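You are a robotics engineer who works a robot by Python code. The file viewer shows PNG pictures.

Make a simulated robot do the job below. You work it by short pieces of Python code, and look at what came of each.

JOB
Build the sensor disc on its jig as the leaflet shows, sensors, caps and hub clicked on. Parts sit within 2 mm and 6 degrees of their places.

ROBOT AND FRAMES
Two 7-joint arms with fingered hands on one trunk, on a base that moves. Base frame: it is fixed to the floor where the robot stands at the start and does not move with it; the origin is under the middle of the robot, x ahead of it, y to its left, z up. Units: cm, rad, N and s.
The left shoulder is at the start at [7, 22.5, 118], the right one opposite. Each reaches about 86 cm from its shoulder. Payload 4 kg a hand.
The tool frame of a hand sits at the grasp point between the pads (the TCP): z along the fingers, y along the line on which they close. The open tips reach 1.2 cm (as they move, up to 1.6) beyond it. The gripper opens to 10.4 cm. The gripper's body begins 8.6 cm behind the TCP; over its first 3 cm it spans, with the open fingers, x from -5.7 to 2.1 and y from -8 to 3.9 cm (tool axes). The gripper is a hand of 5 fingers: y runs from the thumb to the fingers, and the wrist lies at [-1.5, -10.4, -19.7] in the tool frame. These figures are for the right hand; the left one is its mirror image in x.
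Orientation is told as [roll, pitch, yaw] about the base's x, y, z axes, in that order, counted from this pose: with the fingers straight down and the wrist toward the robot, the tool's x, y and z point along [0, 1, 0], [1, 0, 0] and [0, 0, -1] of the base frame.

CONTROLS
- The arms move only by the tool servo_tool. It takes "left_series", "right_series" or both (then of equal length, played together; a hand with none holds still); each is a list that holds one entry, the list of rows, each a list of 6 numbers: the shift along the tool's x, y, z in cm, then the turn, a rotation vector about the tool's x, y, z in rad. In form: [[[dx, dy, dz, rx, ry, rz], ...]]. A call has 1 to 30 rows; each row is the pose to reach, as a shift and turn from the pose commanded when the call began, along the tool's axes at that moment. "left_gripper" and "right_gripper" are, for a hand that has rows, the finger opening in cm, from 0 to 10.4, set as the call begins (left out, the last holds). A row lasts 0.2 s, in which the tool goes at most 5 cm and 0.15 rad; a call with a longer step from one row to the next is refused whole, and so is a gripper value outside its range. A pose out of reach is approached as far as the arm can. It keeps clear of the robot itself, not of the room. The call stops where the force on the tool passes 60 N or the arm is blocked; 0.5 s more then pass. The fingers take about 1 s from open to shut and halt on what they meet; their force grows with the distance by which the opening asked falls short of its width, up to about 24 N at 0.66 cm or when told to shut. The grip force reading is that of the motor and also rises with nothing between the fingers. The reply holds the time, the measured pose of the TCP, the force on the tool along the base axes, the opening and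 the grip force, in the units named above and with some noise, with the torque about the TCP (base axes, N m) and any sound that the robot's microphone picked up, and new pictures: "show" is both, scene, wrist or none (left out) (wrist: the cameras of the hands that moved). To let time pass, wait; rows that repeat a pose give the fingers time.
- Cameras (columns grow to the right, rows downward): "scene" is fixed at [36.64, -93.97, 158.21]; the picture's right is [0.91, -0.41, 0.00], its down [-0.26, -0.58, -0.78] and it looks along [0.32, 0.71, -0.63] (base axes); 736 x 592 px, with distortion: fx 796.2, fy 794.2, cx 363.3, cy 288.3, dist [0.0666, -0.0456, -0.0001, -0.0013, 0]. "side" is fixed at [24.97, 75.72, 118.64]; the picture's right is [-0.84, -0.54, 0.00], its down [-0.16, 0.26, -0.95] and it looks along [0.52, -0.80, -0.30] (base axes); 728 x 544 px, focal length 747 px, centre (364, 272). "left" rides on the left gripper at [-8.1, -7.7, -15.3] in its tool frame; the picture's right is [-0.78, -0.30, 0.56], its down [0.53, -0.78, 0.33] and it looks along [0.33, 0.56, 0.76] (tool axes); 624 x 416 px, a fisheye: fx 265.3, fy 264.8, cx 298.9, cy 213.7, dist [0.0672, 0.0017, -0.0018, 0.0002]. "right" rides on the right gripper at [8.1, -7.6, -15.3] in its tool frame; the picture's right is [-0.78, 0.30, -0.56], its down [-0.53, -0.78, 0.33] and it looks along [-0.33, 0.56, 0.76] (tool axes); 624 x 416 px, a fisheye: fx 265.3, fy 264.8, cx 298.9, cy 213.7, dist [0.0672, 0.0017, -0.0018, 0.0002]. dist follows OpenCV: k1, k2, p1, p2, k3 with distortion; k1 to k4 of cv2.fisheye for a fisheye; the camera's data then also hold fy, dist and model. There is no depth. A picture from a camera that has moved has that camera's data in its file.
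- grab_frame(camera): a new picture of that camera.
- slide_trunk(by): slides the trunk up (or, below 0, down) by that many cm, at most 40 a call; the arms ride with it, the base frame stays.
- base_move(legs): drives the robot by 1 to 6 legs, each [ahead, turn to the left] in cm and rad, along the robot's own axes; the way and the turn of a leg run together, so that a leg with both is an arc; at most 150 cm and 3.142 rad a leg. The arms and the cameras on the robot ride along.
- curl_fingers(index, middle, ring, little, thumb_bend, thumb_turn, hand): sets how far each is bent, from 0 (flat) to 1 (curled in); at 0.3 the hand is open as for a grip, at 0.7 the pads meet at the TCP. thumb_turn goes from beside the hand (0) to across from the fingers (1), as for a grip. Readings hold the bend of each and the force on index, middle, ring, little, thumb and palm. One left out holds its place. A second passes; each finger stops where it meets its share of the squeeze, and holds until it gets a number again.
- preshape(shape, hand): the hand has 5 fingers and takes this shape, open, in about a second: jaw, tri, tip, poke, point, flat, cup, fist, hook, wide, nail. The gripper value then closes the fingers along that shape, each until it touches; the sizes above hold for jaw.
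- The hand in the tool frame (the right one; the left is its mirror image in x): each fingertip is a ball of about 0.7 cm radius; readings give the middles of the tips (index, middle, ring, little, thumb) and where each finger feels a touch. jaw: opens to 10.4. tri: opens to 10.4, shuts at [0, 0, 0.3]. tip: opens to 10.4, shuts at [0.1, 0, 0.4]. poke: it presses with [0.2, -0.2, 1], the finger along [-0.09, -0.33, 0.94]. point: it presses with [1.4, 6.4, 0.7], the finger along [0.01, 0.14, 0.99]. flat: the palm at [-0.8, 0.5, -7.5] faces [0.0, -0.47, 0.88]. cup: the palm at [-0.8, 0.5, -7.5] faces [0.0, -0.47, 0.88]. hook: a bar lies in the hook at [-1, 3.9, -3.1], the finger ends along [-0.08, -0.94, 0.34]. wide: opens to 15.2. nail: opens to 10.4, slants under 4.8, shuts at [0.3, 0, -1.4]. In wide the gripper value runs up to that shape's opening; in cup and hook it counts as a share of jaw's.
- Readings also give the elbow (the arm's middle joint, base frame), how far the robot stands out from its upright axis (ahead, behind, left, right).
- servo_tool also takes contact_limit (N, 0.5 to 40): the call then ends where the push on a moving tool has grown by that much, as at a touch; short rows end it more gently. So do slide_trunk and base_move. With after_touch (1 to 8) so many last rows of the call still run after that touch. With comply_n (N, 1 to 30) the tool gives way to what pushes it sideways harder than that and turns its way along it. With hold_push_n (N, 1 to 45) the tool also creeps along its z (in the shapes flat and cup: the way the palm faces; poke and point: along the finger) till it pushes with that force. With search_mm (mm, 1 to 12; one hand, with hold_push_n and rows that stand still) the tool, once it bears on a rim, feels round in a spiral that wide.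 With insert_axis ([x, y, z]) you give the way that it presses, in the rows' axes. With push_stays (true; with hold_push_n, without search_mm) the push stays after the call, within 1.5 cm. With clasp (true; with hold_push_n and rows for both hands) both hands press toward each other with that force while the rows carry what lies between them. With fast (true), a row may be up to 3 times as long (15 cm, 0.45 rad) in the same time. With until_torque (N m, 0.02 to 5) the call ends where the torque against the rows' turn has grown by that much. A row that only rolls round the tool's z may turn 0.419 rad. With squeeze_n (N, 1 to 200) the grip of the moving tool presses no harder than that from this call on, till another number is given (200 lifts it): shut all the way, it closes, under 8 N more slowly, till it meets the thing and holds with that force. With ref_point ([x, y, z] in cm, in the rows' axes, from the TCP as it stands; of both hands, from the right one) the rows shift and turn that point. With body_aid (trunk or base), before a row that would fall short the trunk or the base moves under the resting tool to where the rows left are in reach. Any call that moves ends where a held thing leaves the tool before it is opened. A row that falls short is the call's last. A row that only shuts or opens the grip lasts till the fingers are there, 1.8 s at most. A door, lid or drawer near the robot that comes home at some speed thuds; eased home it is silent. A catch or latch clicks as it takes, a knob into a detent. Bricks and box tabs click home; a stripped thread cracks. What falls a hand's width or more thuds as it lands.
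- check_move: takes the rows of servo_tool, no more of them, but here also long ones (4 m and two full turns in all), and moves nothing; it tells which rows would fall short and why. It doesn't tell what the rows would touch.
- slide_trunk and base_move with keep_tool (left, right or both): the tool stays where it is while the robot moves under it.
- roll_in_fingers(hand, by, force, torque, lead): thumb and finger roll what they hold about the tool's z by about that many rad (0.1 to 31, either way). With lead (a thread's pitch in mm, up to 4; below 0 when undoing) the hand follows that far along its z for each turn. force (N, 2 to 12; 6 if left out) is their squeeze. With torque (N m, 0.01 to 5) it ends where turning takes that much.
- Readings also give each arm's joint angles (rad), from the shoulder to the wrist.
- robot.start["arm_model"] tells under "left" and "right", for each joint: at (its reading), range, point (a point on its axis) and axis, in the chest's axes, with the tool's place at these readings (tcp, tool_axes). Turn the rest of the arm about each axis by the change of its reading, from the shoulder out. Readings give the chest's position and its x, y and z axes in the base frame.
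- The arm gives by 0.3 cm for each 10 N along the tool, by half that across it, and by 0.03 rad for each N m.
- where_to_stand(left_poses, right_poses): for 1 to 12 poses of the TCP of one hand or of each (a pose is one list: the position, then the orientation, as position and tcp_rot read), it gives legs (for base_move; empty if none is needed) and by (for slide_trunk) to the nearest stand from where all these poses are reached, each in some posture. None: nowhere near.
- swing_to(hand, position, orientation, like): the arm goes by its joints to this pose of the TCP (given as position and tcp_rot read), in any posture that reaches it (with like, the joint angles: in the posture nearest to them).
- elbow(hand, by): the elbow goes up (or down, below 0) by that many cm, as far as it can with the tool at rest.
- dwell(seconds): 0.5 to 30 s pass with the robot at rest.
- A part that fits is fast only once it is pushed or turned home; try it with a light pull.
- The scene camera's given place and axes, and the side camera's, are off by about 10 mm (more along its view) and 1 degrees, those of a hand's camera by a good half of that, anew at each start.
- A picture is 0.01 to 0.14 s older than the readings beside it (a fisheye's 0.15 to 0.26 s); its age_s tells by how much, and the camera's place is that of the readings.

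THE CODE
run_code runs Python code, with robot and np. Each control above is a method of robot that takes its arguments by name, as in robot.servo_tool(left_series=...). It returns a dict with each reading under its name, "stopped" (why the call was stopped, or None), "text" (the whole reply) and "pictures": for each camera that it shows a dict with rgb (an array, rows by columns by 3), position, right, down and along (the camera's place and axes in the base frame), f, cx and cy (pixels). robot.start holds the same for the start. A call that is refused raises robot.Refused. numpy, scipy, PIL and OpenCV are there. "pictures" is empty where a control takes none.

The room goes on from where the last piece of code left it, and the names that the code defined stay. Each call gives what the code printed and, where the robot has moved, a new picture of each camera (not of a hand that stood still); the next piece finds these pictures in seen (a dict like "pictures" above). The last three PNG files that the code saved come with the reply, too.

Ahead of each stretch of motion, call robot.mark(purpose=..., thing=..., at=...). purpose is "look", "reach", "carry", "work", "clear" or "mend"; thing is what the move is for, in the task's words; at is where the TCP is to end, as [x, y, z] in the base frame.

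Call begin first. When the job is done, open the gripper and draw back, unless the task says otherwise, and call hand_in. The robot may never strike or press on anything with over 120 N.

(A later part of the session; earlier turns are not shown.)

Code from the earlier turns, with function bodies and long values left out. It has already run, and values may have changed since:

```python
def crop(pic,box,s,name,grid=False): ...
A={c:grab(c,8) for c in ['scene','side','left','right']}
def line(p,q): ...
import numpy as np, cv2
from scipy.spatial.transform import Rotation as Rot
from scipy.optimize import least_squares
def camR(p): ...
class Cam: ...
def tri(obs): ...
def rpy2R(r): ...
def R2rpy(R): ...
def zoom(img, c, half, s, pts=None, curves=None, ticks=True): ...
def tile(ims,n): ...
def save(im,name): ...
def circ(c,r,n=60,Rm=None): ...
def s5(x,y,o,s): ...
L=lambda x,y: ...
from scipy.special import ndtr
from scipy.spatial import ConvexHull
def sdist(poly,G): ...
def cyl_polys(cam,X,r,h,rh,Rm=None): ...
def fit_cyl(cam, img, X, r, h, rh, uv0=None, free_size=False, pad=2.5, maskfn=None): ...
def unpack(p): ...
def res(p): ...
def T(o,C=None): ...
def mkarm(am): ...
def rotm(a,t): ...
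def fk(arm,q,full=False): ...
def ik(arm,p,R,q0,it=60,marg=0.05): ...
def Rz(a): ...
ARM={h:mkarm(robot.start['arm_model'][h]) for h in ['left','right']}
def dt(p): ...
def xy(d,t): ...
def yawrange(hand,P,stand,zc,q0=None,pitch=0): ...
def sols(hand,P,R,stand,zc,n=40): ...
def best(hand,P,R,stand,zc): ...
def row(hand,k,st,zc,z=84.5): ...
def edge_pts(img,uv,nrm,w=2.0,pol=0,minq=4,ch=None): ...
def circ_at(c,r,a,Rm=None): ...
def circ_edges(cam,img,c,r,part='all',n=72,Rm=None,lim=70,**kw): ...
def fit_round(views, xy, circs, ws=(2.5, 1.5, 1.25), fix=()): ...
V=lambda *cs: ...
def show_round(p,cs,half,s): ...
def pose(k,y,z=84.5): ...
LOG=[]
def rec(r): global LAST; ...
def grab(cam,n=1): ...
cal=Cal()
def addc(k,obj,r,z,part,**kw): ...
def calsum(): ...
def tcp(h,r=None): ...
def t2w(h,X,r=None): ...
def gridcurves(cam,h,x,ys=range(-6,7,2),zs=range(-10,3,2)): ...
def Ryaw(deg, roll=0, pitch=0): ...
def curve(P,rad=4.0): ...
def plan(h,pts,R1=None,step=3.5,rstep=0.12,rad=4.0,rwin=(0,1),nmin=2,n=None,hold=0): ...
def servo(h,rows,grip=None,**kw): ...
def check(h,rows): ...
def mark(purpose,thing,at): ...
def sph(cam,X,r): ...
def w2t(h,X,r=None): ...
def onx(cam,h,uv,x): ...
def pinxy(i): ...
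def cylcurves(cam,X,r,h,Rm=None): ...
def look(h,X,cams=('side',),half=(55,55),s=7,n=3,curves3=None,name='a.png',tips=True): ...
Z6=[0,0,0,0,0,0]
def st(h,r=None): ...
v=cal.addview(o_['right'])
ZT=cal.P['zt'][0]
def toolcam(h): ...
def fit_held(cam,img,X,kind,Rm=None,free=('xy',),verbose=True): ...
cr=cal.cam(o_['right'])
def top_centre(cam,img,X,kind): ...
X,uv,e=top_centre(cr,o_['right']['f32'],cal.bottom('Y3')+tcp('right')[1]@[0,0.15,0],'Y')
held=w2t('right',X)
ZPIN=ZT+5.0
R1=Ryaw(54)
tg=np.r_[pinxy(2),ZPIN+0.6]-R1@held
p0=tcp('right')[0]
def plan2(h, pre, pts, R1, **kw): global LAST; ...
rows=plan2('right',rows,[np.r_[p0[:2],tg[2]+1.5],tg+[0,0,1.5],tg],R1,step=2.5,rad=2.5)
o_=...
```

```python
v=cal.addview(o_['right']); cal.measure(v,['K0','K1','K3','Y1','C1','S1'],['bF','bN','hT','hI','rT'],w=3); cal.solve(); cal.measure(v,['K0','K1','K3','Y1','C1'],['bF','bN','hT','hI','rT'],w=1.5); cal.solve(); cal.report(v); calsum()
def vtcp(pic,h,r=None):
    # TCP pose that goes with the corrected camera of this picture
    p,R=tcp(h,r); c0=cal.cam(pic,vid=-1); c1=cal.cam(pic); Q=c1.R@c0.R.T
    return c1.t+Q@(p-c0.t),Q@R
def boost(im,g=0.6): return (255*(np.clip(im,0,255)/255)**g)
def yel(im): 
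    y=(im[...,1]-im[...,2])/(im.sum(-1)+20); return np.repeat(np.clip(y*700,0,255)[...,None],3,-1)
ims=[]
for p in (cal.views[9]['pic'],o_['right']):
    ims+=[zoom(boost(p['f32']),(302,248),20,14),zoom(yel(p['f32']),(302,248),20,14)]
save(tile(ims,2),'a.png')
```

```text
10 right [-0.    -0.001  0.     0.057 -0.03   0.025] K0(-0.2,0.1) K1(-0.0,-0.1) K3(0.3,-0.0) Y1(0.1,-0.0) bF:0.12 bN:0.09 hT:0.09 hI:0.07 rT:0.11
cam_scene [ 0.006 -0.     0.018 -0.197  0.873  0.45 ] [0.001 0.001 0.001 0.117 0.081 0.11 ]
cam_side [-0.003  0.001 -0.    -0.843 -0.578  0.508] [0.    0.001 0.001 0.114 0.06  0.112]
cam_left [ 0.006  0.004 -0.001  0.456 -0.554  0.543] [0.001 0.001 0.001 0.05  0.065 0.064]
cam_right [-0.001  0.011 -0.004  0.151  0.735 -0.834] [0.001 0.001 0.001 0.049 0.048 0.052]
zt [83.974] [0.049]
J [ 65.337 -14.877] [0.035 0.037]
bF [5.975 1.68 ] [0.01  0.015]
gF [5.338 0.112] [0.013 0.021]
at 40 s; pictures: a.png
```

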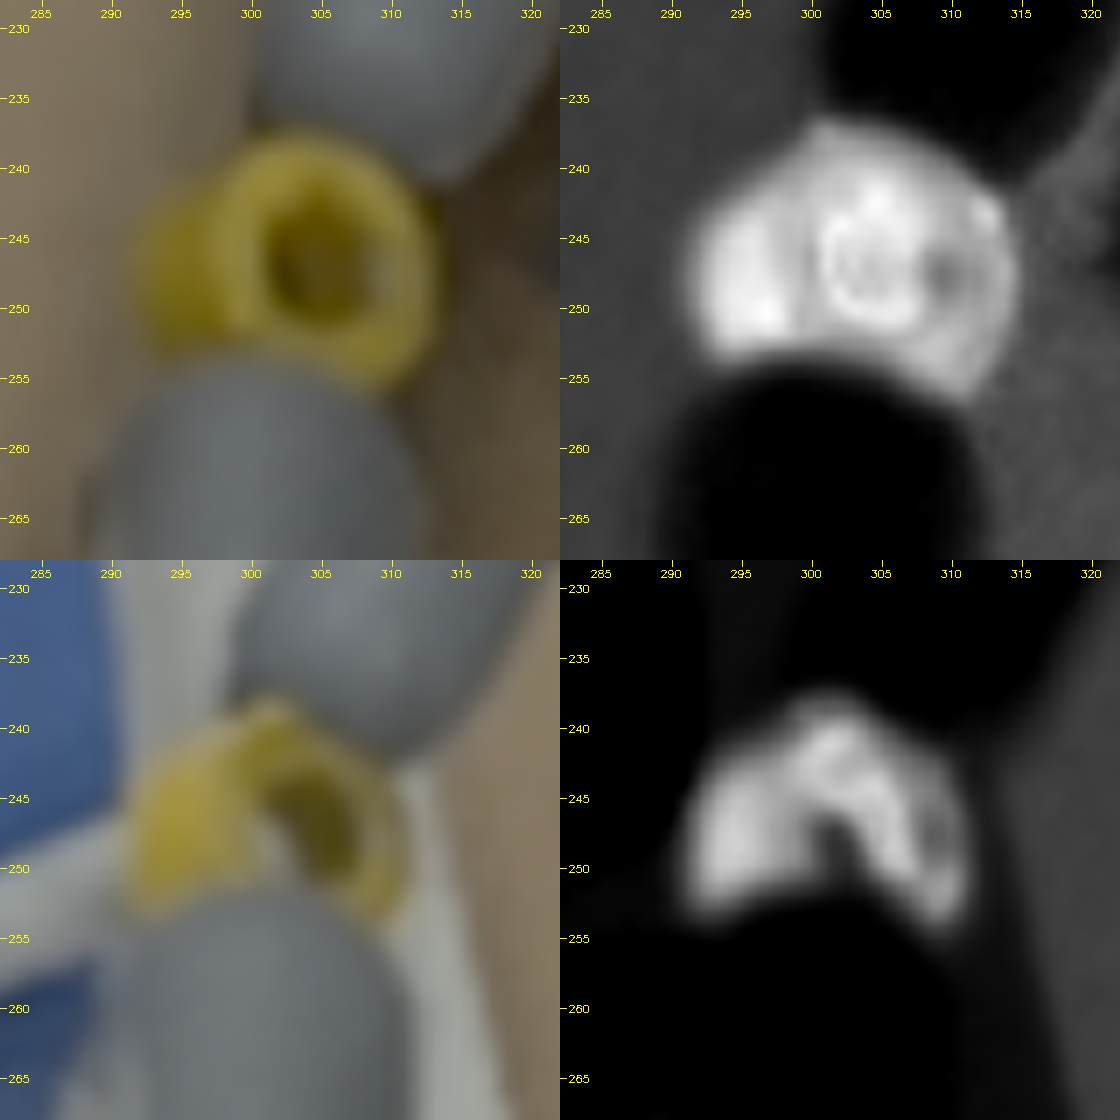

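```python
lib7=r'''
def fit_held(cam,img,X,kind,Rt,tips,tilt=False,pad=1.5,Rm=None,dims=None,rt=0.85):
    # X bottom centre guess (its z is kept); tips: world fingertip centres, masked out
    r,h,rh=dims or DIM[kind]; X=np.array(X,float)
    top,bot,hole=cyl_polys(cam,X,r,h,rh); al=np.vstack([top,bot])
    lo=np.floor(al.min(0)-5).astype(int); hi=np.ceil(al.max(0)+5).astype(int)
    gx,gy=np.meshgrid(np.arange(lo[0],hi[0]+1),np.arange(lo[1],hi[1]+1)); G=np.stack([gx.ravel(),gy.ravel()],1).astype(float)
    k=sdist(al,G)<pad+1
    if tips is not None: k&=sdist(sph(cam,tips[1],rt)[:-1],G)>0
    G=G[k]; I=img[G[:,1].astype(int),G[:,0].astype(int)].astype(float)
    mid=al.mean(0); sc=np.ptp(top[:,0])/2
    # background: smooth field from radial basis functions round the outline
    hv=al[ConvexHull(al).vertices]; ang=np.arctan2(*(G-mid).T[::-1]); nb=12
    RB=np.stack([np.exp(4*(np.cos(ang-2*np.pi*j/nb)-1)*2) for j in range(nb)],1); RB/=RB.sum(1,keepdims=True)
    ax=top.mean(0)-bot.mean(0); ax/=np.linalg.norm(ax); px=np.array([-ax[1],ax[0]])
    def pose(p):
        Q=Rot.from_rotvec([p[3],p[4],0]).as_matrix() if tilt else np.eye(3)
        return X+[p[0],p[1],h/2]-Q[:,2]*h/2,Q
    def res(p):
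        Xb,Q=pose(p); top,bot,hole=cyl_polys(cam,Xb,r,h,rh,Q); s=abs(p[2])+0.1
        sil=ndtr(-sdist(np.vstack([top,bot]),G)/s); tp=ndtr(-sdist(top,G)/s); ho=ndtr(-sdist(hole,G)/s) if hole is not None else 0*tp
        a=np.clip((G-mid)@px/sc,-1,1); b=(G-mid)@ax/sc
        B=[(sil-tp),(sil-tp)*a,(sil-tp)*a*a,tp-ho,(tp-ho)*a,(tp-ho)*b]+([ho] if hole is not None else [])
        if kind=='Y':
            hb=cam.proj(circ(Xb,rh,25,Q)[:-1]); B.append(ho*ndtr(-sdist(hb,G)/s))
        B=np.c_[np.stack(B,1),(1-sil)[:,None]*RB]
        co=np.linalg.solve(B.T@B+1e-3*np.eye(B.shape[1]),B.T@I)
        return np.r_[(B@co-I).ravel(),(p[2]-0.7)*20]
    best=None
    for d in [(0,0),(.08,0),(-.08,0),(0,.08),(0,-.08)]:
        o=least_squares(res,[*d,0.7]+([0,0] if tilt else []),loss='soft_l1',f_scale=5,x_scale=[.05,.05,.3]+([.05,.05] if tilt else []),max_nfev=25)
        if best is None or o.cost<best.cost: best=o
    Xb,Q=pose(best.x); return Xb,Q,np.sqrt(np.mean(best.fun**2))
'''
open('lib7.py','w').write(lib7); exec(lib7)
p9,R9=vtcp(cal.views[9]['pic'],'right',[l for l in LOG if abs(l['time']-36.6)<0.06][0]); hz=p9[2]-cal.P['zt'][0]; print('bottom in tool z',hz)
pc,Rc=vtcp(o_['right'],'right'); cr=cal.cam(o_['right'])
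X0=cr.onz(np.array([303.8,247.2]),pc[2]-hz+0.72)-[0,0,.72]
tips=pc+np.array(LAST['right_fingertips'])[[0,4]]@Rc.T
Xb,Q,e=fit_held(cr,o_['right']['f32'],X0,'Y',Rc,tips); print(X0,Xb,e)
Xb2,Q2,e=fit_held(cr,o_['right']['f32'],X0,'Y',Rc,tips,tilt=True); print(Xb2,Q2[:,2],e)
print('pin',pinxy(2),'held in tool',(Xb-pc)@Rc, 'gap',Xb[2]-ZPIN)
ims=[]
for c,k in [('right',1),('side',2),('scene',2)]:
    cc=cal.cam(o_[c]); ims.append(zoom(boost(o_[c]['f32']),cc.proj(Xb),30/k,10*k,curves=cylcurves(cc,Xb,.65,.72)+[cc.proj(circ(Xb+[0,0,.72],.33))]+cylcurves(cc,np.r_[pinxy(2),ZT+1.7],.28,3.3)))
save(tile(ims,3),'a.png')
```

```text
bottom in tool z -0.9536367627146802
[ 69.576 -16.018  89.601] [ 69.616 -16.031  89.601] 7.766160008487742
[ 69.643 -16.014  89.603] [-0.074 -0.074  0.994] 7.766752058100925
pin [ 69.754 -15.736] held in tool [ 0.533 -0.342 -0.956] gap 0.62549996997123
at 40 s; pictures: a.png
```

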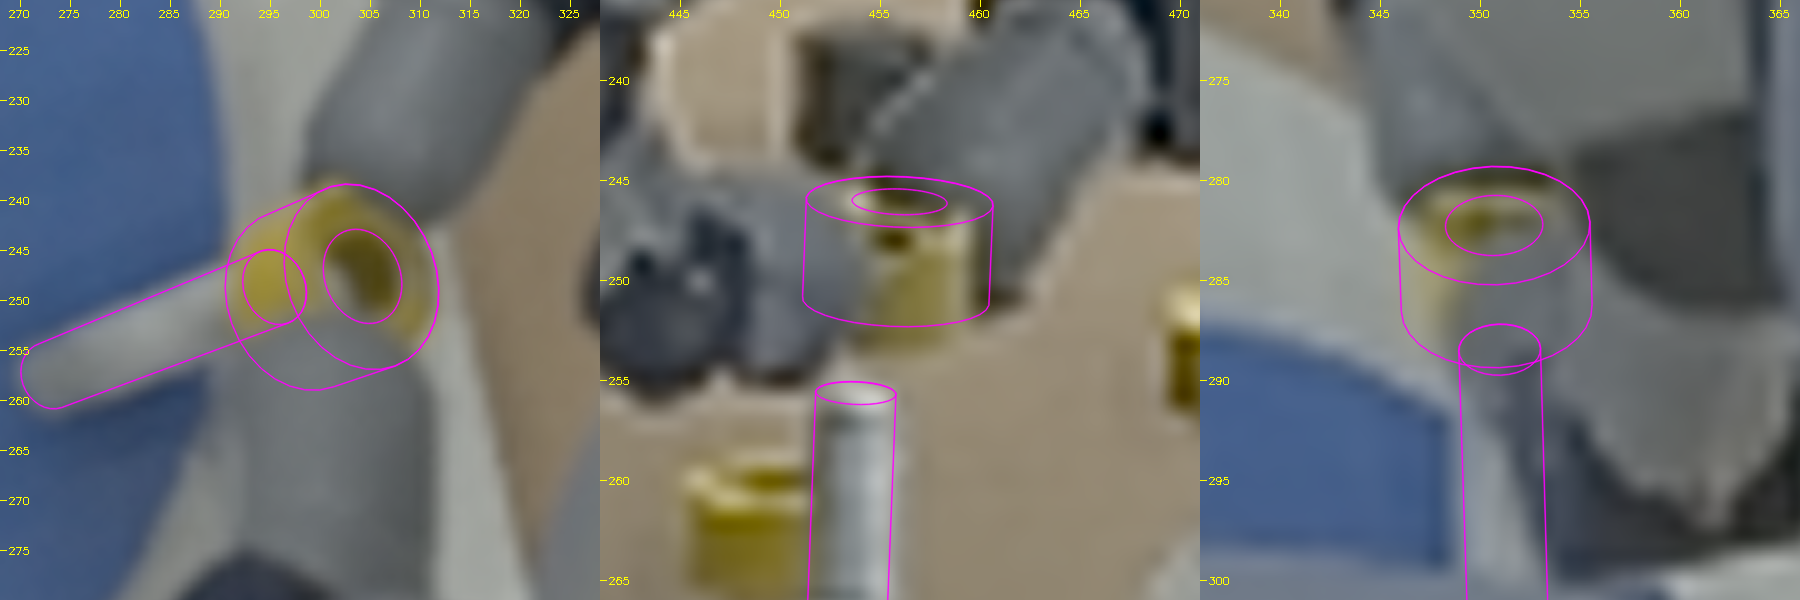

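```python
def wrows(h,deltas):
    R=tcp(h)[1]; return [[*(np.asarray(d,float)@R).round(4).tolist(),0,0,0] for d in deltas]
dx=np.array([-0.03,0.19,0])
zs=[0,0.15,0.35,0.55,0.8,1.1,1.5,2.0,2.5,3.0,3.4]
mark('carry','spacer',tcp('right')[0]+dx-[0,0,3.4])
r=servo('right',wrows('right',[dx-[0,0,z] for z in zs]),contact_limit=2.5)
o_=look('right',np.r_[pinxy(2),ZT+3],cams=('side',),half=(45,45),s=8,tips=False)
```

```text
right t=42.6 stop: None p [ 69.87 -15.49  85.31] rp [-0.003  0.   ] yaw 53.88 F [0.1, -0.1, 0.2] mF None open 0.83 gf 5.4 ff [4.3, 0.1, 0.0, 0.0, 4.2, 0.1] tips [ 0.45  0.98 -1.4 ] [ 0.3  -1.27 -1.49] q [ 1.14  0.31 -1.59  1.4   1.32 -0.72 -0.22]
   >> ['right_touch: [[0.23, 0.5, -1.21], -, -, -, [0.33, -0.68, -1.5]]']
at 43 s; pictures: scene, right, side, a.png
```

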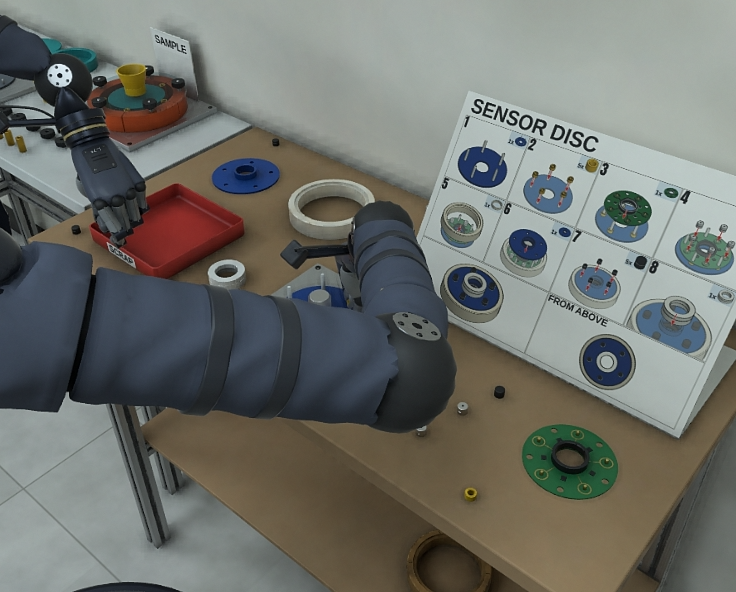

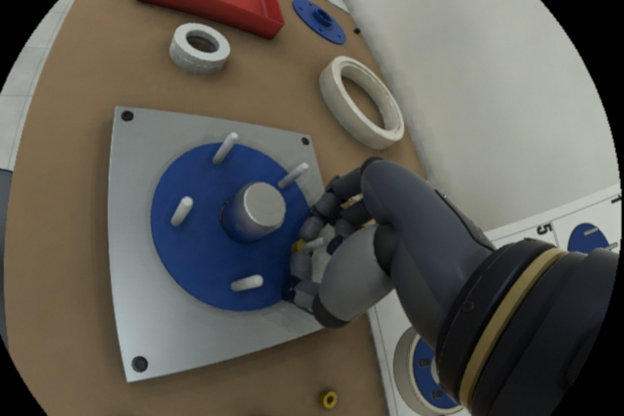

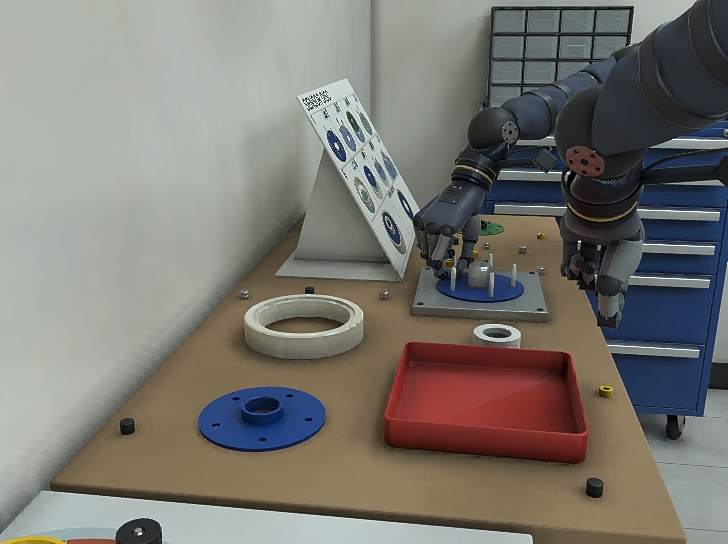

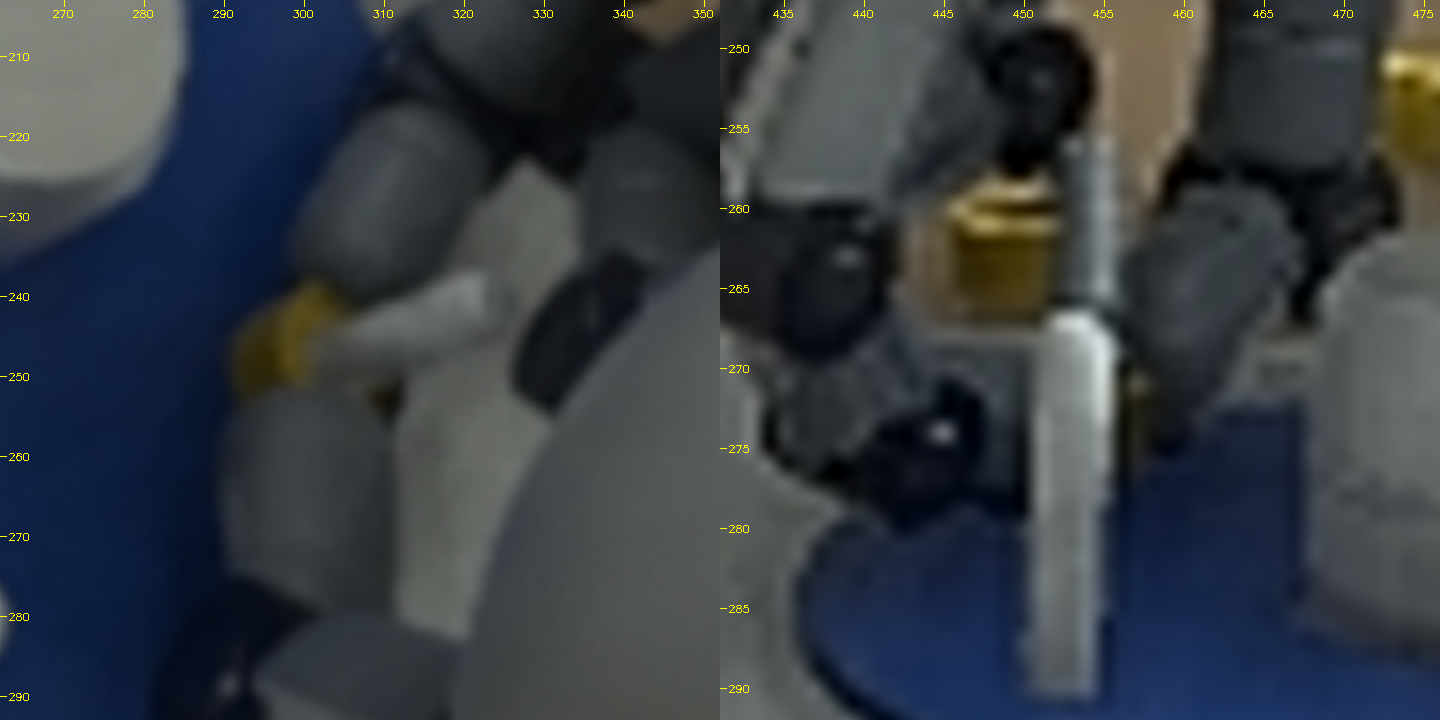

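```python
v=cal.addview(o_['right']); cal.S['v%d'%v['pic']['vid']]=np.array([.003]*3+[.2,.2,.3]); cal.measure(v,['K0','K1','K3','Y1'],['bF','bN','hT','hI','rT'],w=4); cal.solve(); cal.measure(v,['K0','K1','K3','Y1'],['bF','bN','hT','hI','rT'],w=1.5); cal.solve(); cal.report(v)
pc,Rc=vtcp(o_['right'],'right'); print(pc,(np.r_[pinxy(2),pc[2]+.75]-pc)@Rc)
for i in range(2,12): print(i,cal.P['v%d'%i].round(4))
def fkw(h,r):
    p,R=fk(ARM[h],np.array(r[h+'_joint angles'])); Rc=np.array(r['chest axes']).T; return np.array(r['chest position'])+Rc@p
for l in LOG[5:]: print(l['time'],l['right_position'],fkw('right',l)-l['right_position'],l['left_position'],l['chest position'])
```

```text
11 right [0.002 0.002 0.    0.017 0.026 0.045] K0(-0.2,-0.3) K1(-0.7,-1.1) K3(0.0,-0.2) Y1(-0.2,-0.2) bF:0.25 bN:0.07 hT:0.13 hI:0.17 rT:0.17
[ 69.884 -15.46   85.349] [ 0.076 -0.292 -0.75 ]
2 [-0.001  0.     0.001  0.238 -0.055 -0.008]
3 [0.    0.001 0.001 0.103 0.133 0.016]
4 [ 0.     0.001 -0.    -0.007  0.017 -0.013]
5 [ 0.001 -0.001  0.001  0.011  0.013  0.024]
6 [-0.001 -0.    -0.    -0.02  -0.01   0.014]
7 [ 0.    -0.001 -0.001 -0.025  0.006 -0.056]
8 [-0.002  0.     0.    -0.093  0.021  0.096]
9 [-0.     0.003  0.001 -0.12   0.017 -0.177]
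10 [-0.001 -0.001 -0.     0.056 -0.03   0.027]
11 [0.002 0.002 0.    0.017 0.026 0.045]
28.8 [66.21, -29.71, 91.97] [-0.055  0.233  0.054] [42.17, 5.5, 91.98] [18.57, -26.39, 126.0]
33.3 [66.2, -29.27, 84.0] [0.012 0.162 0.002] [42.18, 5.52, 91.97] [18.59, -26.37, 126.0]
34.4 [66.17, -29.21, 83.62] [ 0.087  0.063 -0.046] [42.18, 5.51, 91.97] [18.58, -26.37, 126.0]
35.7 [66.25, -29.26, 83.16] [-0.026  0.111  0.183] [42.15, 5.55, 91.95] [18.56, -26.35, 126.0]
36.6 [66.24, -29.24, 83.2] [0.017 0.071 0.15 ] [42.15, 5.54, 91.96] [18.56, -26.36, 126.01]
39.4 [70.13, -15.76, 88.62] [-0.159 -0.055  0.102] [42.18, 5.54, 91.95] [18.63, -26.52, 126.08]
39.9 [70.15, -15.77, 88.62] [-0.143 -0.002  0.124] [42.18, 5.55, 91.95] [18.62, -26.51, 126.08]
42.6 [69.87, -15.49, 85.31] [-0.025  0.114  0.024] [42.18, 5.55, 91.96] [18.58, -26.33, 125.91]
at 43 s; pictures: none, as the robot has not moved
```

```python
cal.views[-1]['edges'].pop('bF'); cal.views[-1]['edges'].pop('bN'); cal.solve(); cal.report(cal.views[-1])
def pincurves(c,z0=None,h=3.3): return sum([cylcurves(c,np.r_[pinxy(i),ZT+1.69 if z0 is None else z0],0.28,h) for i in range(5)],[])
cr=cal.cam(o_['right']); cs=cal.cam(o_['side'])
a=zoom(boost(o_['right']['f32']),(240,222),(100,95),5,curves=pincurves(cr)+[cr.proj(circ(*cal.circle('bF')))])
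b=zoom(o_['side']['rgb'],(480,278),(50,30),9,curves=pincurves(cs)+[cs.proj(circ(*cal.circle('bF')))])
save(tile([a,b],2),'a.png')
```

```text
11 right [ 0.001 -0.    -0.001 -0.021  0.06   0.044] K0(-0.1,0.1) K1(-0.0,-0.1) K3(0.2,0.0) Y1(0.0,-0.0) hT:0.09 hI:0.16 rT:0.18
at 43 s; pictures: a.png
```

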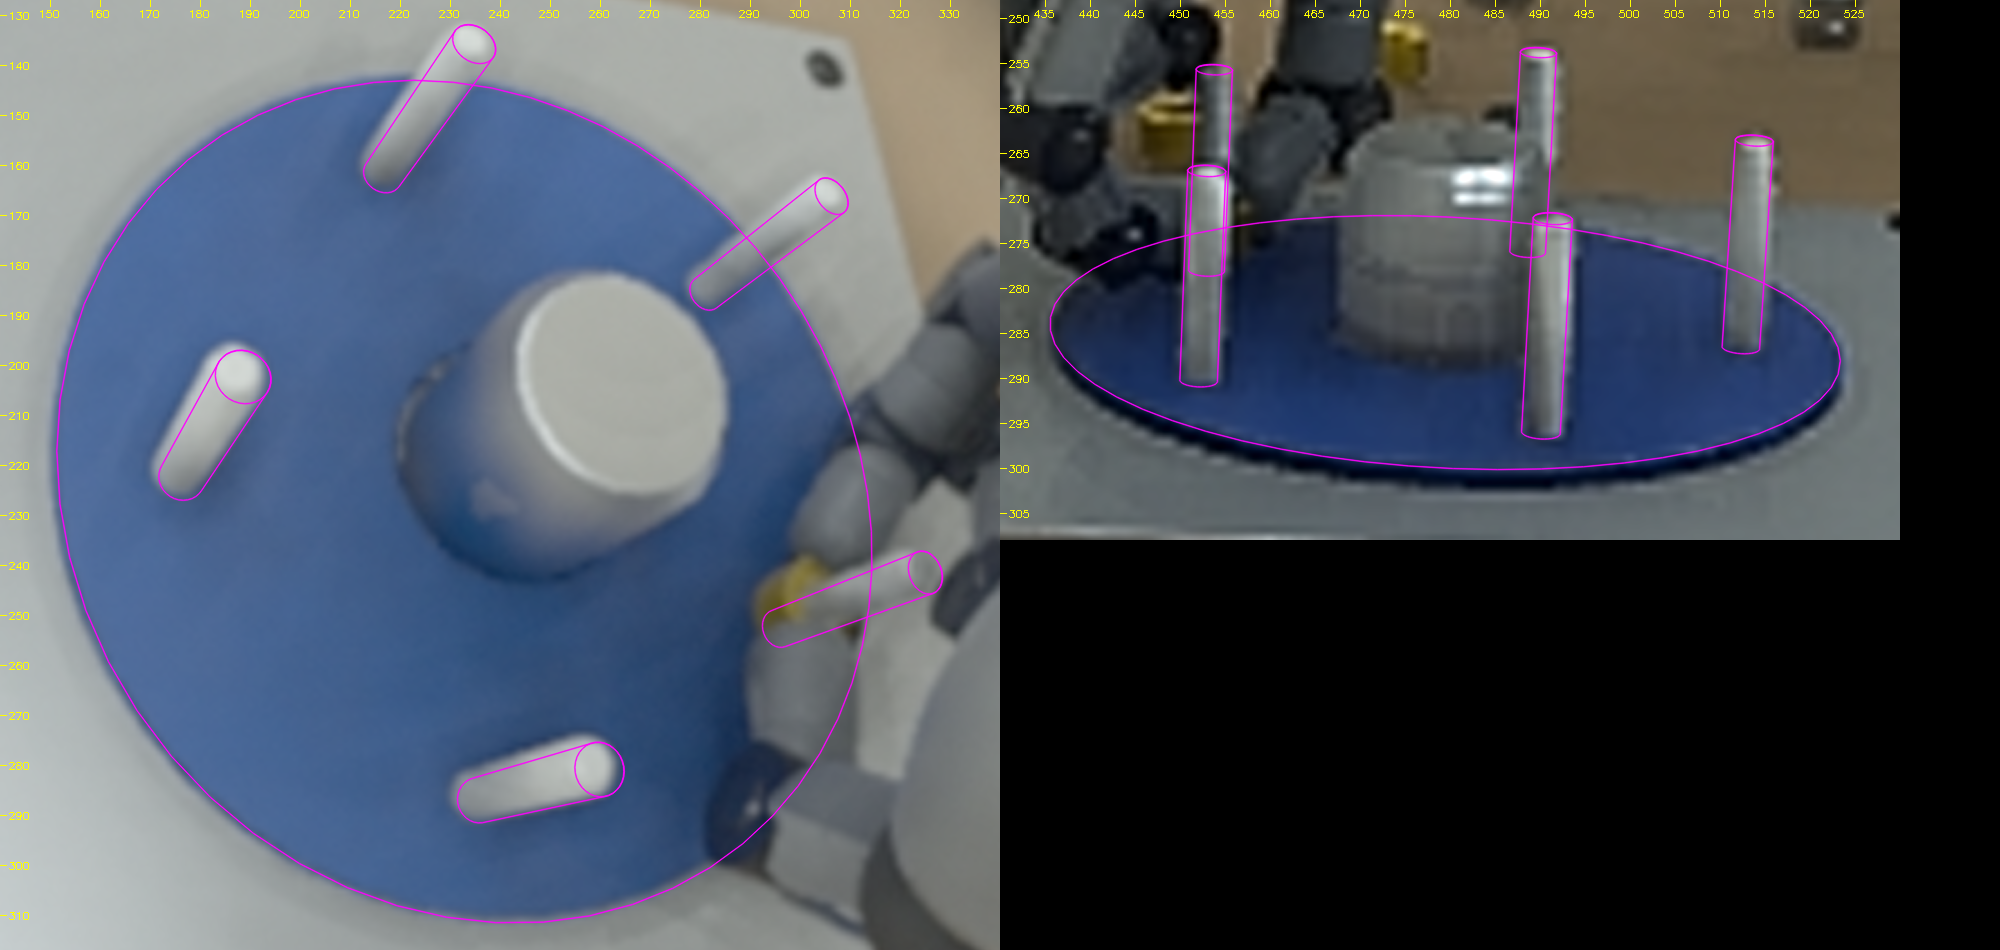

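```python
def release_and_go(h,thing,up,pts,R1,grip=2.3,nxt='spacer',step=3.0,hold=2,wait=2,rad=3.0):
    p0=tcp(h)[0]
    mark('clear',thing,p0+[0,0,up])
    n=int(np.ceil(up/1.6)); zs=up*(np.arange(1,n+1)/n)**1.4
    servo(h,[Z6]*wait+wrows(h,[[0,0,z] for z in zs]),grip=grip)
    mark('reach',nxt,pts[-1])
    return servo(h,plan(h,pts,R1,step=step,rad=rad,rwin=(0,0.85),hold=hold))
PINCH={'right':np.array([0.27,-0.10,0]),'left':np.array([-0.27,-0.10,0])}
def pre_pick(h,k,R1,z=-0.4):
    return np.r_[cal.P[k],cal.P['zt'][0]+z]-R1@PINCH[h]
def locate(h,k,pts=(),circs=(),n=3,half=40,name='a.png',use=True):
    p=grab(h,n); v=cal.addview(p); cal.measure(v,pts,circs,w=2.5); 
    c=cal.cam(p); X,Q,e=fit_held(c,p['f32'],cal.bottom(k),k[0],None,t2w(h,np.array(LAST[h+'_fingertips'])[[0,4]]),pad=2)
    if use: v['pts'][k]=c.proj(X+[0,0,DIM[k[0]][1]/2])
    cal.solve(5); cal.report(v); c=cal.cam(p); pc,Rc=vtcp(p,h)
    X=c.onz(cal.cam(p,vid=-1).proj(X+[0,0,DIM[k[0]][1]/2]),cal.mid(k)[2]); off=(X-pc)@Rc
    print(k,'in tool',off,'fit',round(e,1))
    save(zoom(boost(p['f32'],0.7),c.proj(X),half,360//half,curves=cylcurves(c,X-[0,0,DIM[k[0]][1]/2],*DIM[k[0]][:2])),name)
    return off
R1=Ryaw(30); tg=pre_pick('right','Y1',R1)
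release_and_go('right','spacer',4.3,[tg+[0,0,6],tg],R1)
off=locate('right','Y1',['K1','C1','S1'],[])
```

```text
right t=44.9 stop: None p [ 69.88 -15.54  89.7 ] rp [-0.007  0.   ] yaw 54.00 F [0.8, 0.4, 0.0] mF None open 2.36 gf 0.0 ff [0.1, 0.0, 0.0, 0.1, 0.0, 0.0] tips [ 0.26  1.91 -1.47] [ 0.28 -2.04 -1.42] q [ 1.2   0.33 -1.56  1.48  1.32 -0.79 -0.17]
right t=46.9 stop: None p [ 75.56 -26.    83.49] rp [0.008 0.006] yaw 30.28 F [1.0, -0.6, 0.3] mF [-0.17, 0.04, -0.25] open 2.36 gf 0.0 ff [0.0, 0.0, 0.1, 0.0, 0.0, 0.1] tips [ 0.26  1.91 -1.47] [ 0.28 -2.04 -1.42] q [ 1.1   0.52 -1.57  1.44  1.09 -0.66  0.16]
12 right [ 0.    -0.001 -0.    -0.016 -0.046 -0.038] K1(-0.0,0.2) C1(-0.1,0.0) S1(0.1,-0.5) Y1(0.0,0.5) 
Y1 in tool [ 0.151  0.019 -0.881] fit 5.8
at 47 s; pictures: scene, right, side, a.png
```

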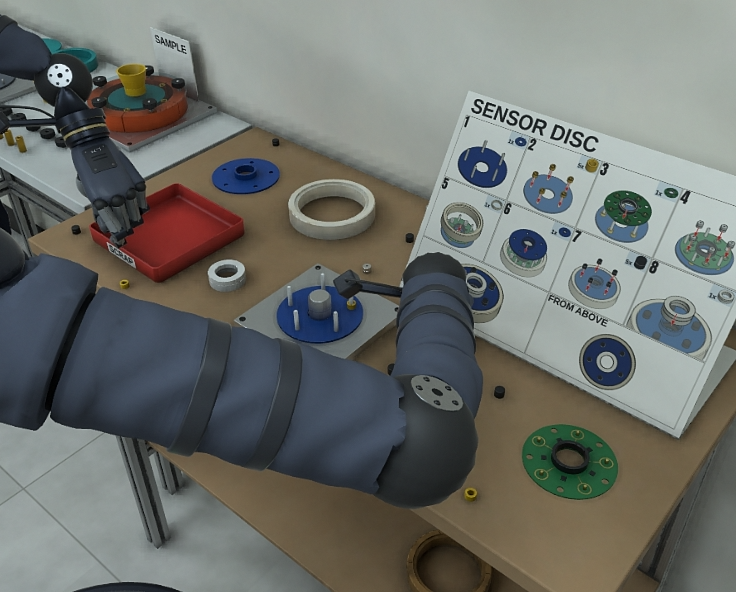

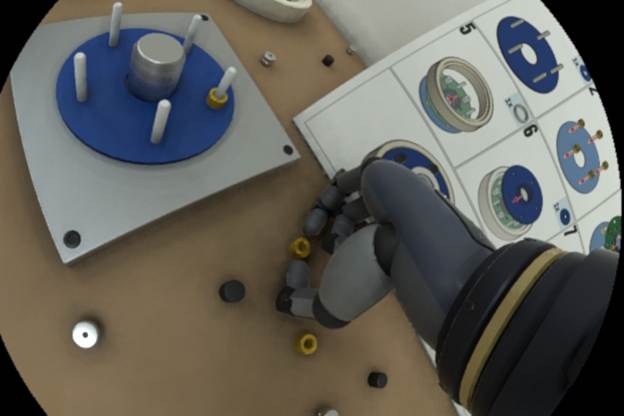

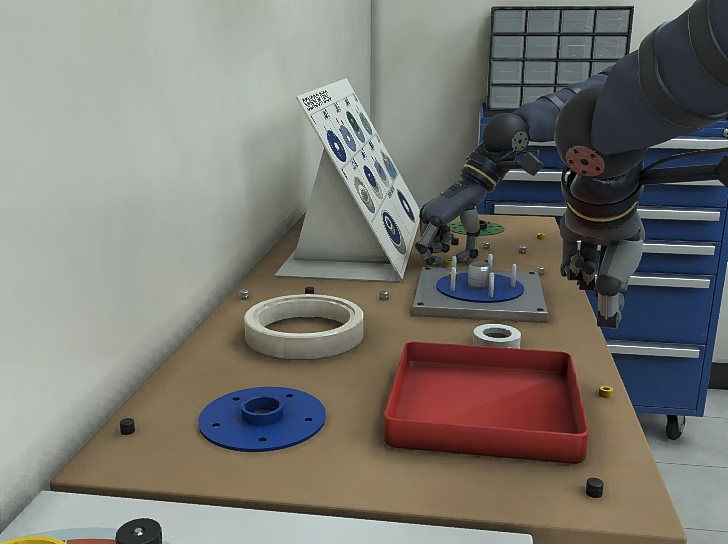

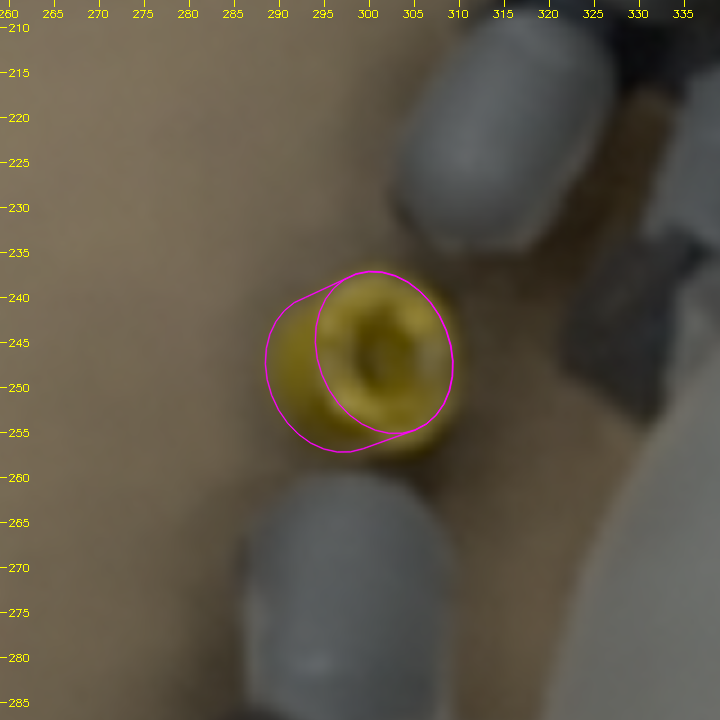

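```python
def pinch(h,thing,off,sq=5):
    d=off[:2]-PINCH[h][:2]; d=np.where(np.abs(d)<0.04,0,d)
    mark('reach',thing,tcp(h)[0]-[0,0,0.3])
    row=[round(float(d[0]),3),round(float(d[1]),3),0,0,0,0]
    r=servo(h,[row]*6,hold_push_n=3)
    if r[h+'_finger forces'][0]+r[h+'_finger forces'][4]<1.0: r=servo(h,[Z6]*4,hold_push_n=3)
    return servo(h,[Z6]*2,grip=0,squeeze_n=sq,hold_push_n=3)
def carry(h,thing,tg,R1,over=1.5,step=2.5,via=None):
    p0=tcp(h)[0]; zc=max(tg[2]+over,p0[2]+2.5)
    pts=[np.r_[p0[:2],zc]]+([] if via is None else list(via))+[np.r_[tg[:2],zc],tg]
    rows=plan2(h,[[0,0,-0.8,0,0,0],[0,0,-1.6,0,0,0]],pts,R1,step=step,rad=2.5,rwin=(0.1,0.9),hold=2)
    mark('carry',thing,tg); return servo(h,rows)
HELD={'right':np.array([0.32,-0.14,-0.70]),'left':np.array([-0.32,-0.14,-0.70])}
def localize(pic,pts,circs,w=2.5,loose=False):
    v=cal.addview(pic)
    if loose: cal.S['v%d'%pic['vid']]=np.array([.003]*3+[.1,.1,.2])
    cal.measure(v,pts,circs,w=w); cal.solve(4); cal.report(v); return v
def fit_disc(views,xy0,r,z,part='all',w=2.0,**kw):
    p=np.array(xy0,float)
    for ww in (w,1.25):
        E=[(c,*circ_edges(c,im,[*p,z],r,part,n=90,w=ww,**kw)) for c,im in views]
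        o=least_squares(lambda p:np.concatenate([((c.proj(circ_at([*p,z],r,a))-e)*n).sum(1) for c,a,e,n in E]),p,loss='cauchy',f_scale=0.25); p=o.x
    return p
def fit_pins(views,Jc,ang0,z0,z1,idx=range(5),free_xy=False):
    # pin centre lines from both silhouette edges
    def pin(p,i): a=p[0]+i*2*np.pi/5; return Jc+p[1:3]+RP*np.array([np.cos(a),np.sin(a)])
    p=np.array([ang0,0,0.])
    for w in (1.75,1.25):
        E=[]
        for c,im in views:
            for i in idx:
                zs=np.linspace(z0,z1,10); X=np.c_[np.tile(pin(p,i),(10,1)),zs]; d=X[0]-c.t; s=np.array([-d[1],d[0],0]); s/=np.linalg.norm(s)
                t=c.proj(X+[0,0,.05])-c.proj(X); t/=np.linalg.norm(t,axis=1,keepdims=True); n=np.c_[t[:,1],-t[:,0]]
                e1,k1=edge_pts(im,c.proj(X+0.28*s),n,w=w,minq=12); e2,k2=edge_pts(im,c.proj(X-0.28*s),n,w=w,minq=12); k=k1&k2
                if k.sum(): E.append((c,i,zs[k],(e1+e2)[k]/2,n[k]))
        def res(p): return np.concatenate([((c.proj(np.c_[np.tile(pin(p,i),(len(zs),1)),zs])-e)*n).sum(1) for c,i,zs,e,n in E]+[p[1:3]*(3 if free_xy else 1000)])
        o=least_squares(res,p,loss='cauchy',f_scale=0.3); p=o.x
    return p,np.median(np.abs(o.fun))
RP=4.48; JD=cal.P['J'].copy(); ANG=np.radians(-155.0)
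def pinxy(i): a=ANG+i*2*np.pi/5; return JD+RP*np.array([np.cos(a),np.sin(a)])
def hover_measure(h,i,kind,pts,circs,zb=None,zp=(2.6,4.7),target=None,cams=('side',),name='a.png',upd=True):
    global JD,ANG,o_
    o_={c:grab(c,3) for c in (h,)+tuple(cams)}; p=o_[h]; localize(p,pts,circs); c=cal.cam(p); pc,Rc=vtcp(p,h); ZT=cal.P['zt'][0]
    if upd:
        JD=fit_disc([(c,p['f32'])],JD,*cal.circle('bF')[1:],cal.circle('bF')[0][2],'far',lim=110)
        q,e=fit_pins([(c,p['f32'])],JD,ANG,ZT+zp[0],ZT+zp[1],idx=[j for j in range(5) if j!=i]); ANG=q[0]
        print('disc',JD-cal.P['J'],'ang',np.degrees(ANG).round(2),round(e,2))
    hd=HELD[h].copy()
    if zb is not None: hd[2]=zb
    tips=pc+np.array(LAST[h+'_fingertips'])[[0,4]]@Rc.T
    Xb,Q,e=fit_held(c,p['f32'],pc+Rc@hd,kind,Rc,tips)
    tgt=pinxy(i) if target is None else target()
    print('held in tool',(Xb-pc)@Rc,'fit',round(e,1),'bottom above table',round(Xb[2]-ZT,2),'move',tgt-Xb[:2])
    ims=[]
    for cn in o_:
        cc=cal.cam(o_[cn]); k=1 if cn in('left','right') else 2
        ims.append(zoom(boost(o_[cn]['f32'],0.7),cc.proj(Xb),32/k,10*k,curves=cylcurves(cc,Xb,*DIM[kind][:2])+cylcurves(cc,np.r_[tgt,ZT+1.7],.28,3.3)))
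    save(tile(ims,3),name); return np.r_[tgt-Xb[:2],0],Xb
pinch('right','spacer',np.array([0.13,-0.02]))
R1=Ryaw(30); carry('right','spacer',np.r_[pinxy(4),ZPIN+0.45]-R1@HELD['right'],R1)
dx,Xb=hover_measure('right',4,'Y',['K0','K1','Y5'],['hT','hI'])
```

```text
right t=48.5 stop: None p [ 75.8  -25.97  83.19] rp [0.005 0.004] yaw 30.22 F [0.8, -1.4, 4.6] mF [0.28, -0.46, 2.34] open 2.35 gf 0.1 ff [4.1, 0.0, 0.0, 0.0, 0.3, 0.1] tips [ 0.25  1.74 -1.4 ] [ 0.28 -2.04 -1.42] q [ 1.09  0.51 -1.57  1.43  1.09 -0.65  0.15]
   >> ['right_touch: [[0.63, 1.53, -0.7], -, -, -, -]']
right t=50.2 stop: None p [ 75.77 -26.    83.18] rp [0.005 0.006] yaw 30.22 F [0.4, -0.3, 3.2] mF [0.28, 0.33, 2.72] open 0.88 gf 3.9 ff [5.3, 0.0, 0.0, 0.0, 3.3, 0.1] tips [ 0.41  0.97 -1.52] [ 0.26 -1.34 -1.53] q [ 1.09  0.51 -1.57  1.43  1.09 -0.65  0.15]
   >> ['right_touch: [[0.57, 0.91, -1.09], -, -, -, [0.44, -0.71, -1.5]]']
right t=53.8 stop: None p [ 62.77 -11.85  88.69] rp [-0.001 -0.006] yaw 30.22 F [-0.2, -0.2, 0.8] mF [0.29, -0.05, -0.27] open 0.68 gf 2.9 ff [2.1, 0.1, 0.1, 0.0, 2.3, 0.0] tips [ 0.27  0.8  -1.39] [ 0.32 -1.32 -1.49] q [ 1.07  0.26 -1.56  1.74  0.65 -1.03  0.74]
   >> ['right_touch: [[0.63, 0.44, -1.47], -, -, -, [0.53, -0.7, -1.36]]']
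13 right [ 0.001  0.001  0.    -0.007  0.035  0.048] K0(0.0,-0.0) Y5(-0.3,-0.1) hT:0.05 hI:0.11
disc [-0.083  0.055] ang -154.61 0.04
held in tool [ 0.373 -0.146 -0.7  ] fit 6.8 bottom above table 5.46 move [-0.183  0.155]
at 54 s; pictures: scene, right, side, a.png
```

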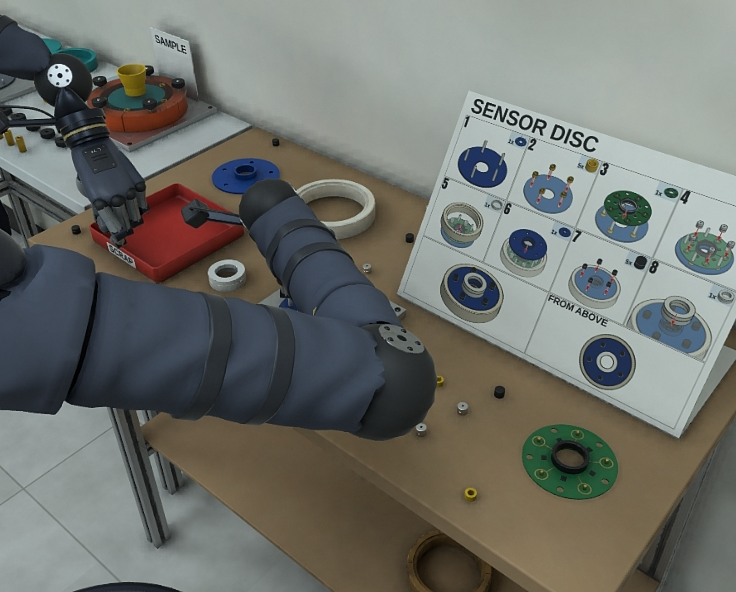

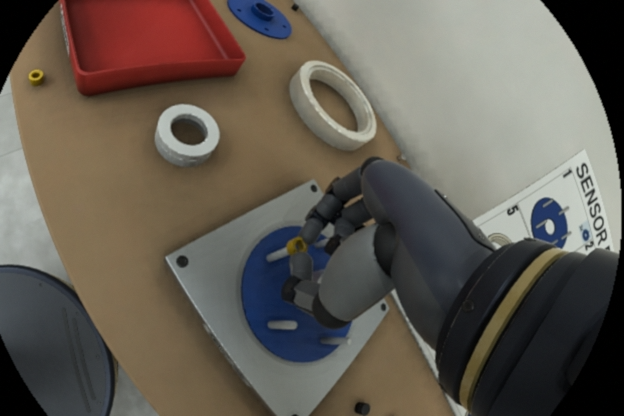

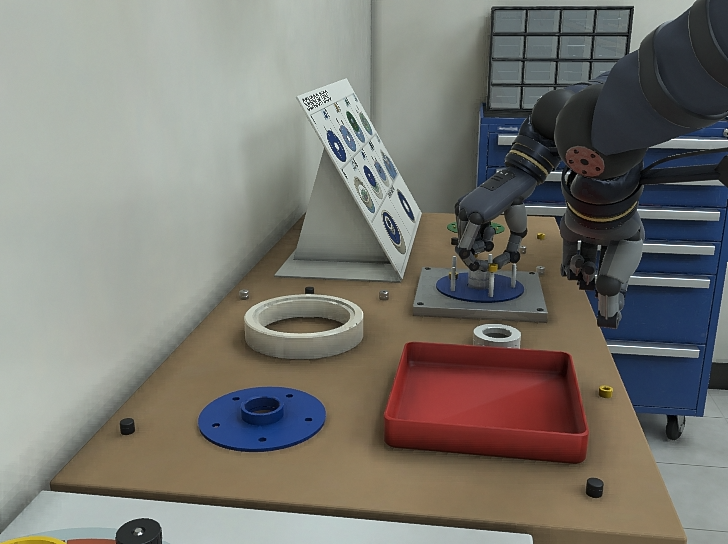

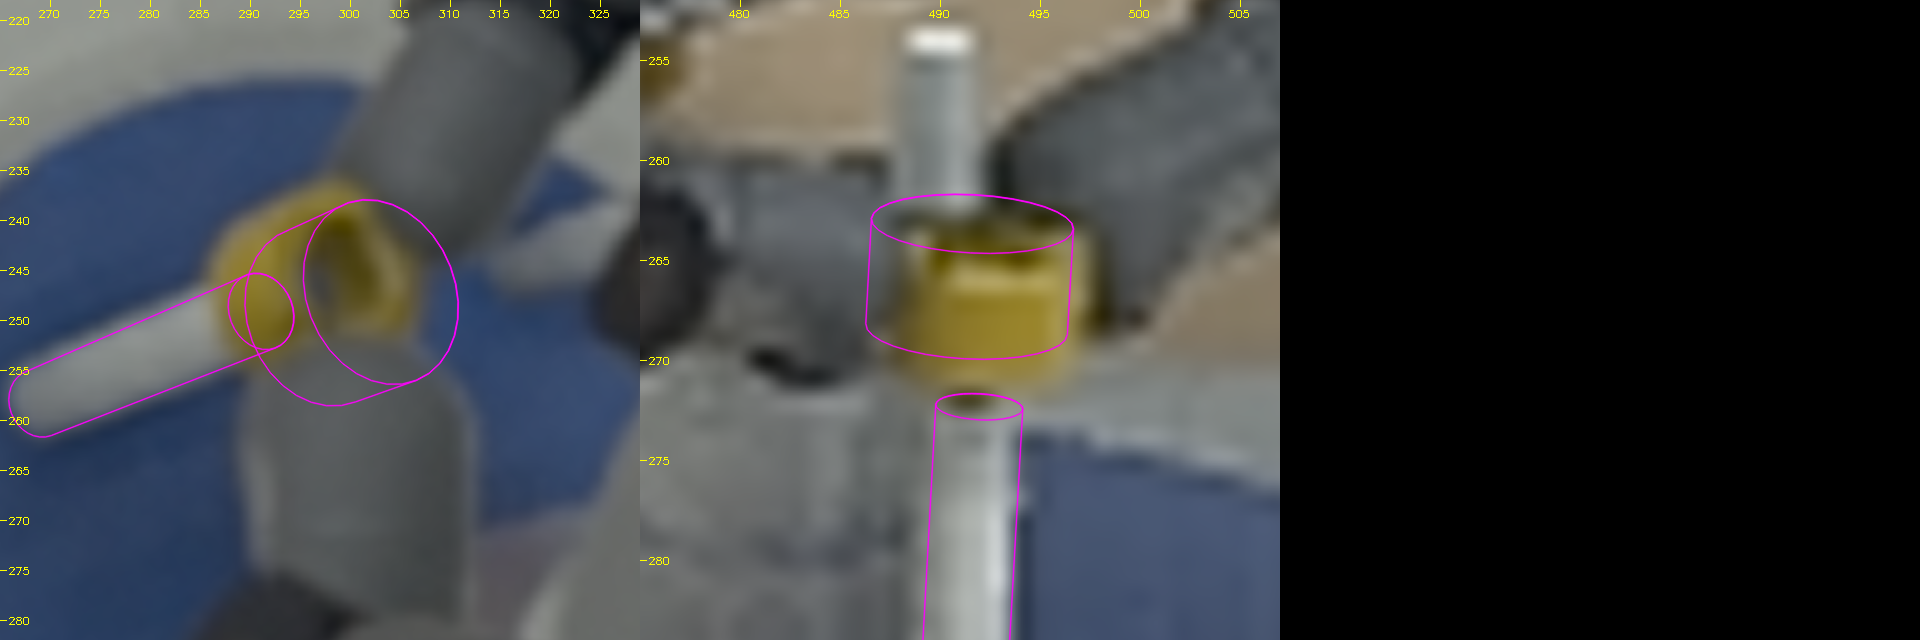

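```python
c=cal.cam(o_['right']); cs=cal.cam(o_['side']); pc,Rc=vtcp(o_['right'],'right')
Xt=tri([(c,np.array([299.3,245.5])),(cs,np.array([493,264.7]))]); print(Xt,c.proj(Xt),cs.proj(Xt))
tips=pc+np.array(LAST['right_fingertips'])[[0,4]]@Rc.T
Xb,Q,e=fit_held(c,o_['right']['f32'],Xt-[0,0,.72],'Y',Rc,tips,tilt=True); print(Xb,Q[:,2],e,(Xb-pc)@Rc)
X1,Q1,e=fit_held(c,o_['right']['f32'],Xt-[0,0,.72],'Y',Rc,tips); print(X1,e,pinxy(4))
ims=[]
for cn in o_:
    cc=cal.cam(o_[cn]); k=1 if cn in('left','right') else 2
    ims.append(zoom(boost(o_[cn]['f32'],0.7),cc.proj(Xb),20/k,16*k,curves=cylcurves(cc,Xb,.65,.72,Q)+[cc.proj(circ(Xb+Q[:,2]*.72,.33,30,Q))]+cylcurves(cc,np.r_[pinxy(4),ZT+1.7],.28,3.3)))
ims.append(zoom(boost(o_['right']['f32'],0.7),c.proj(Xb),20,16))
save(tile(ims,3),'a.png')
```

```text
[ 62.122 -11.574  90.044] [298.926 245.626] [492.848 264.558]
[ 62.094 -11.624  89.334] [0.164 0.174 0.971] 6.73028878573497 [ 0.656 -0.223 -0.601]
[ 62.168 -11.54   89.324] 7.171636710970364 [ 62.186 -11.569]
at 54 s; pictures: a.png
```

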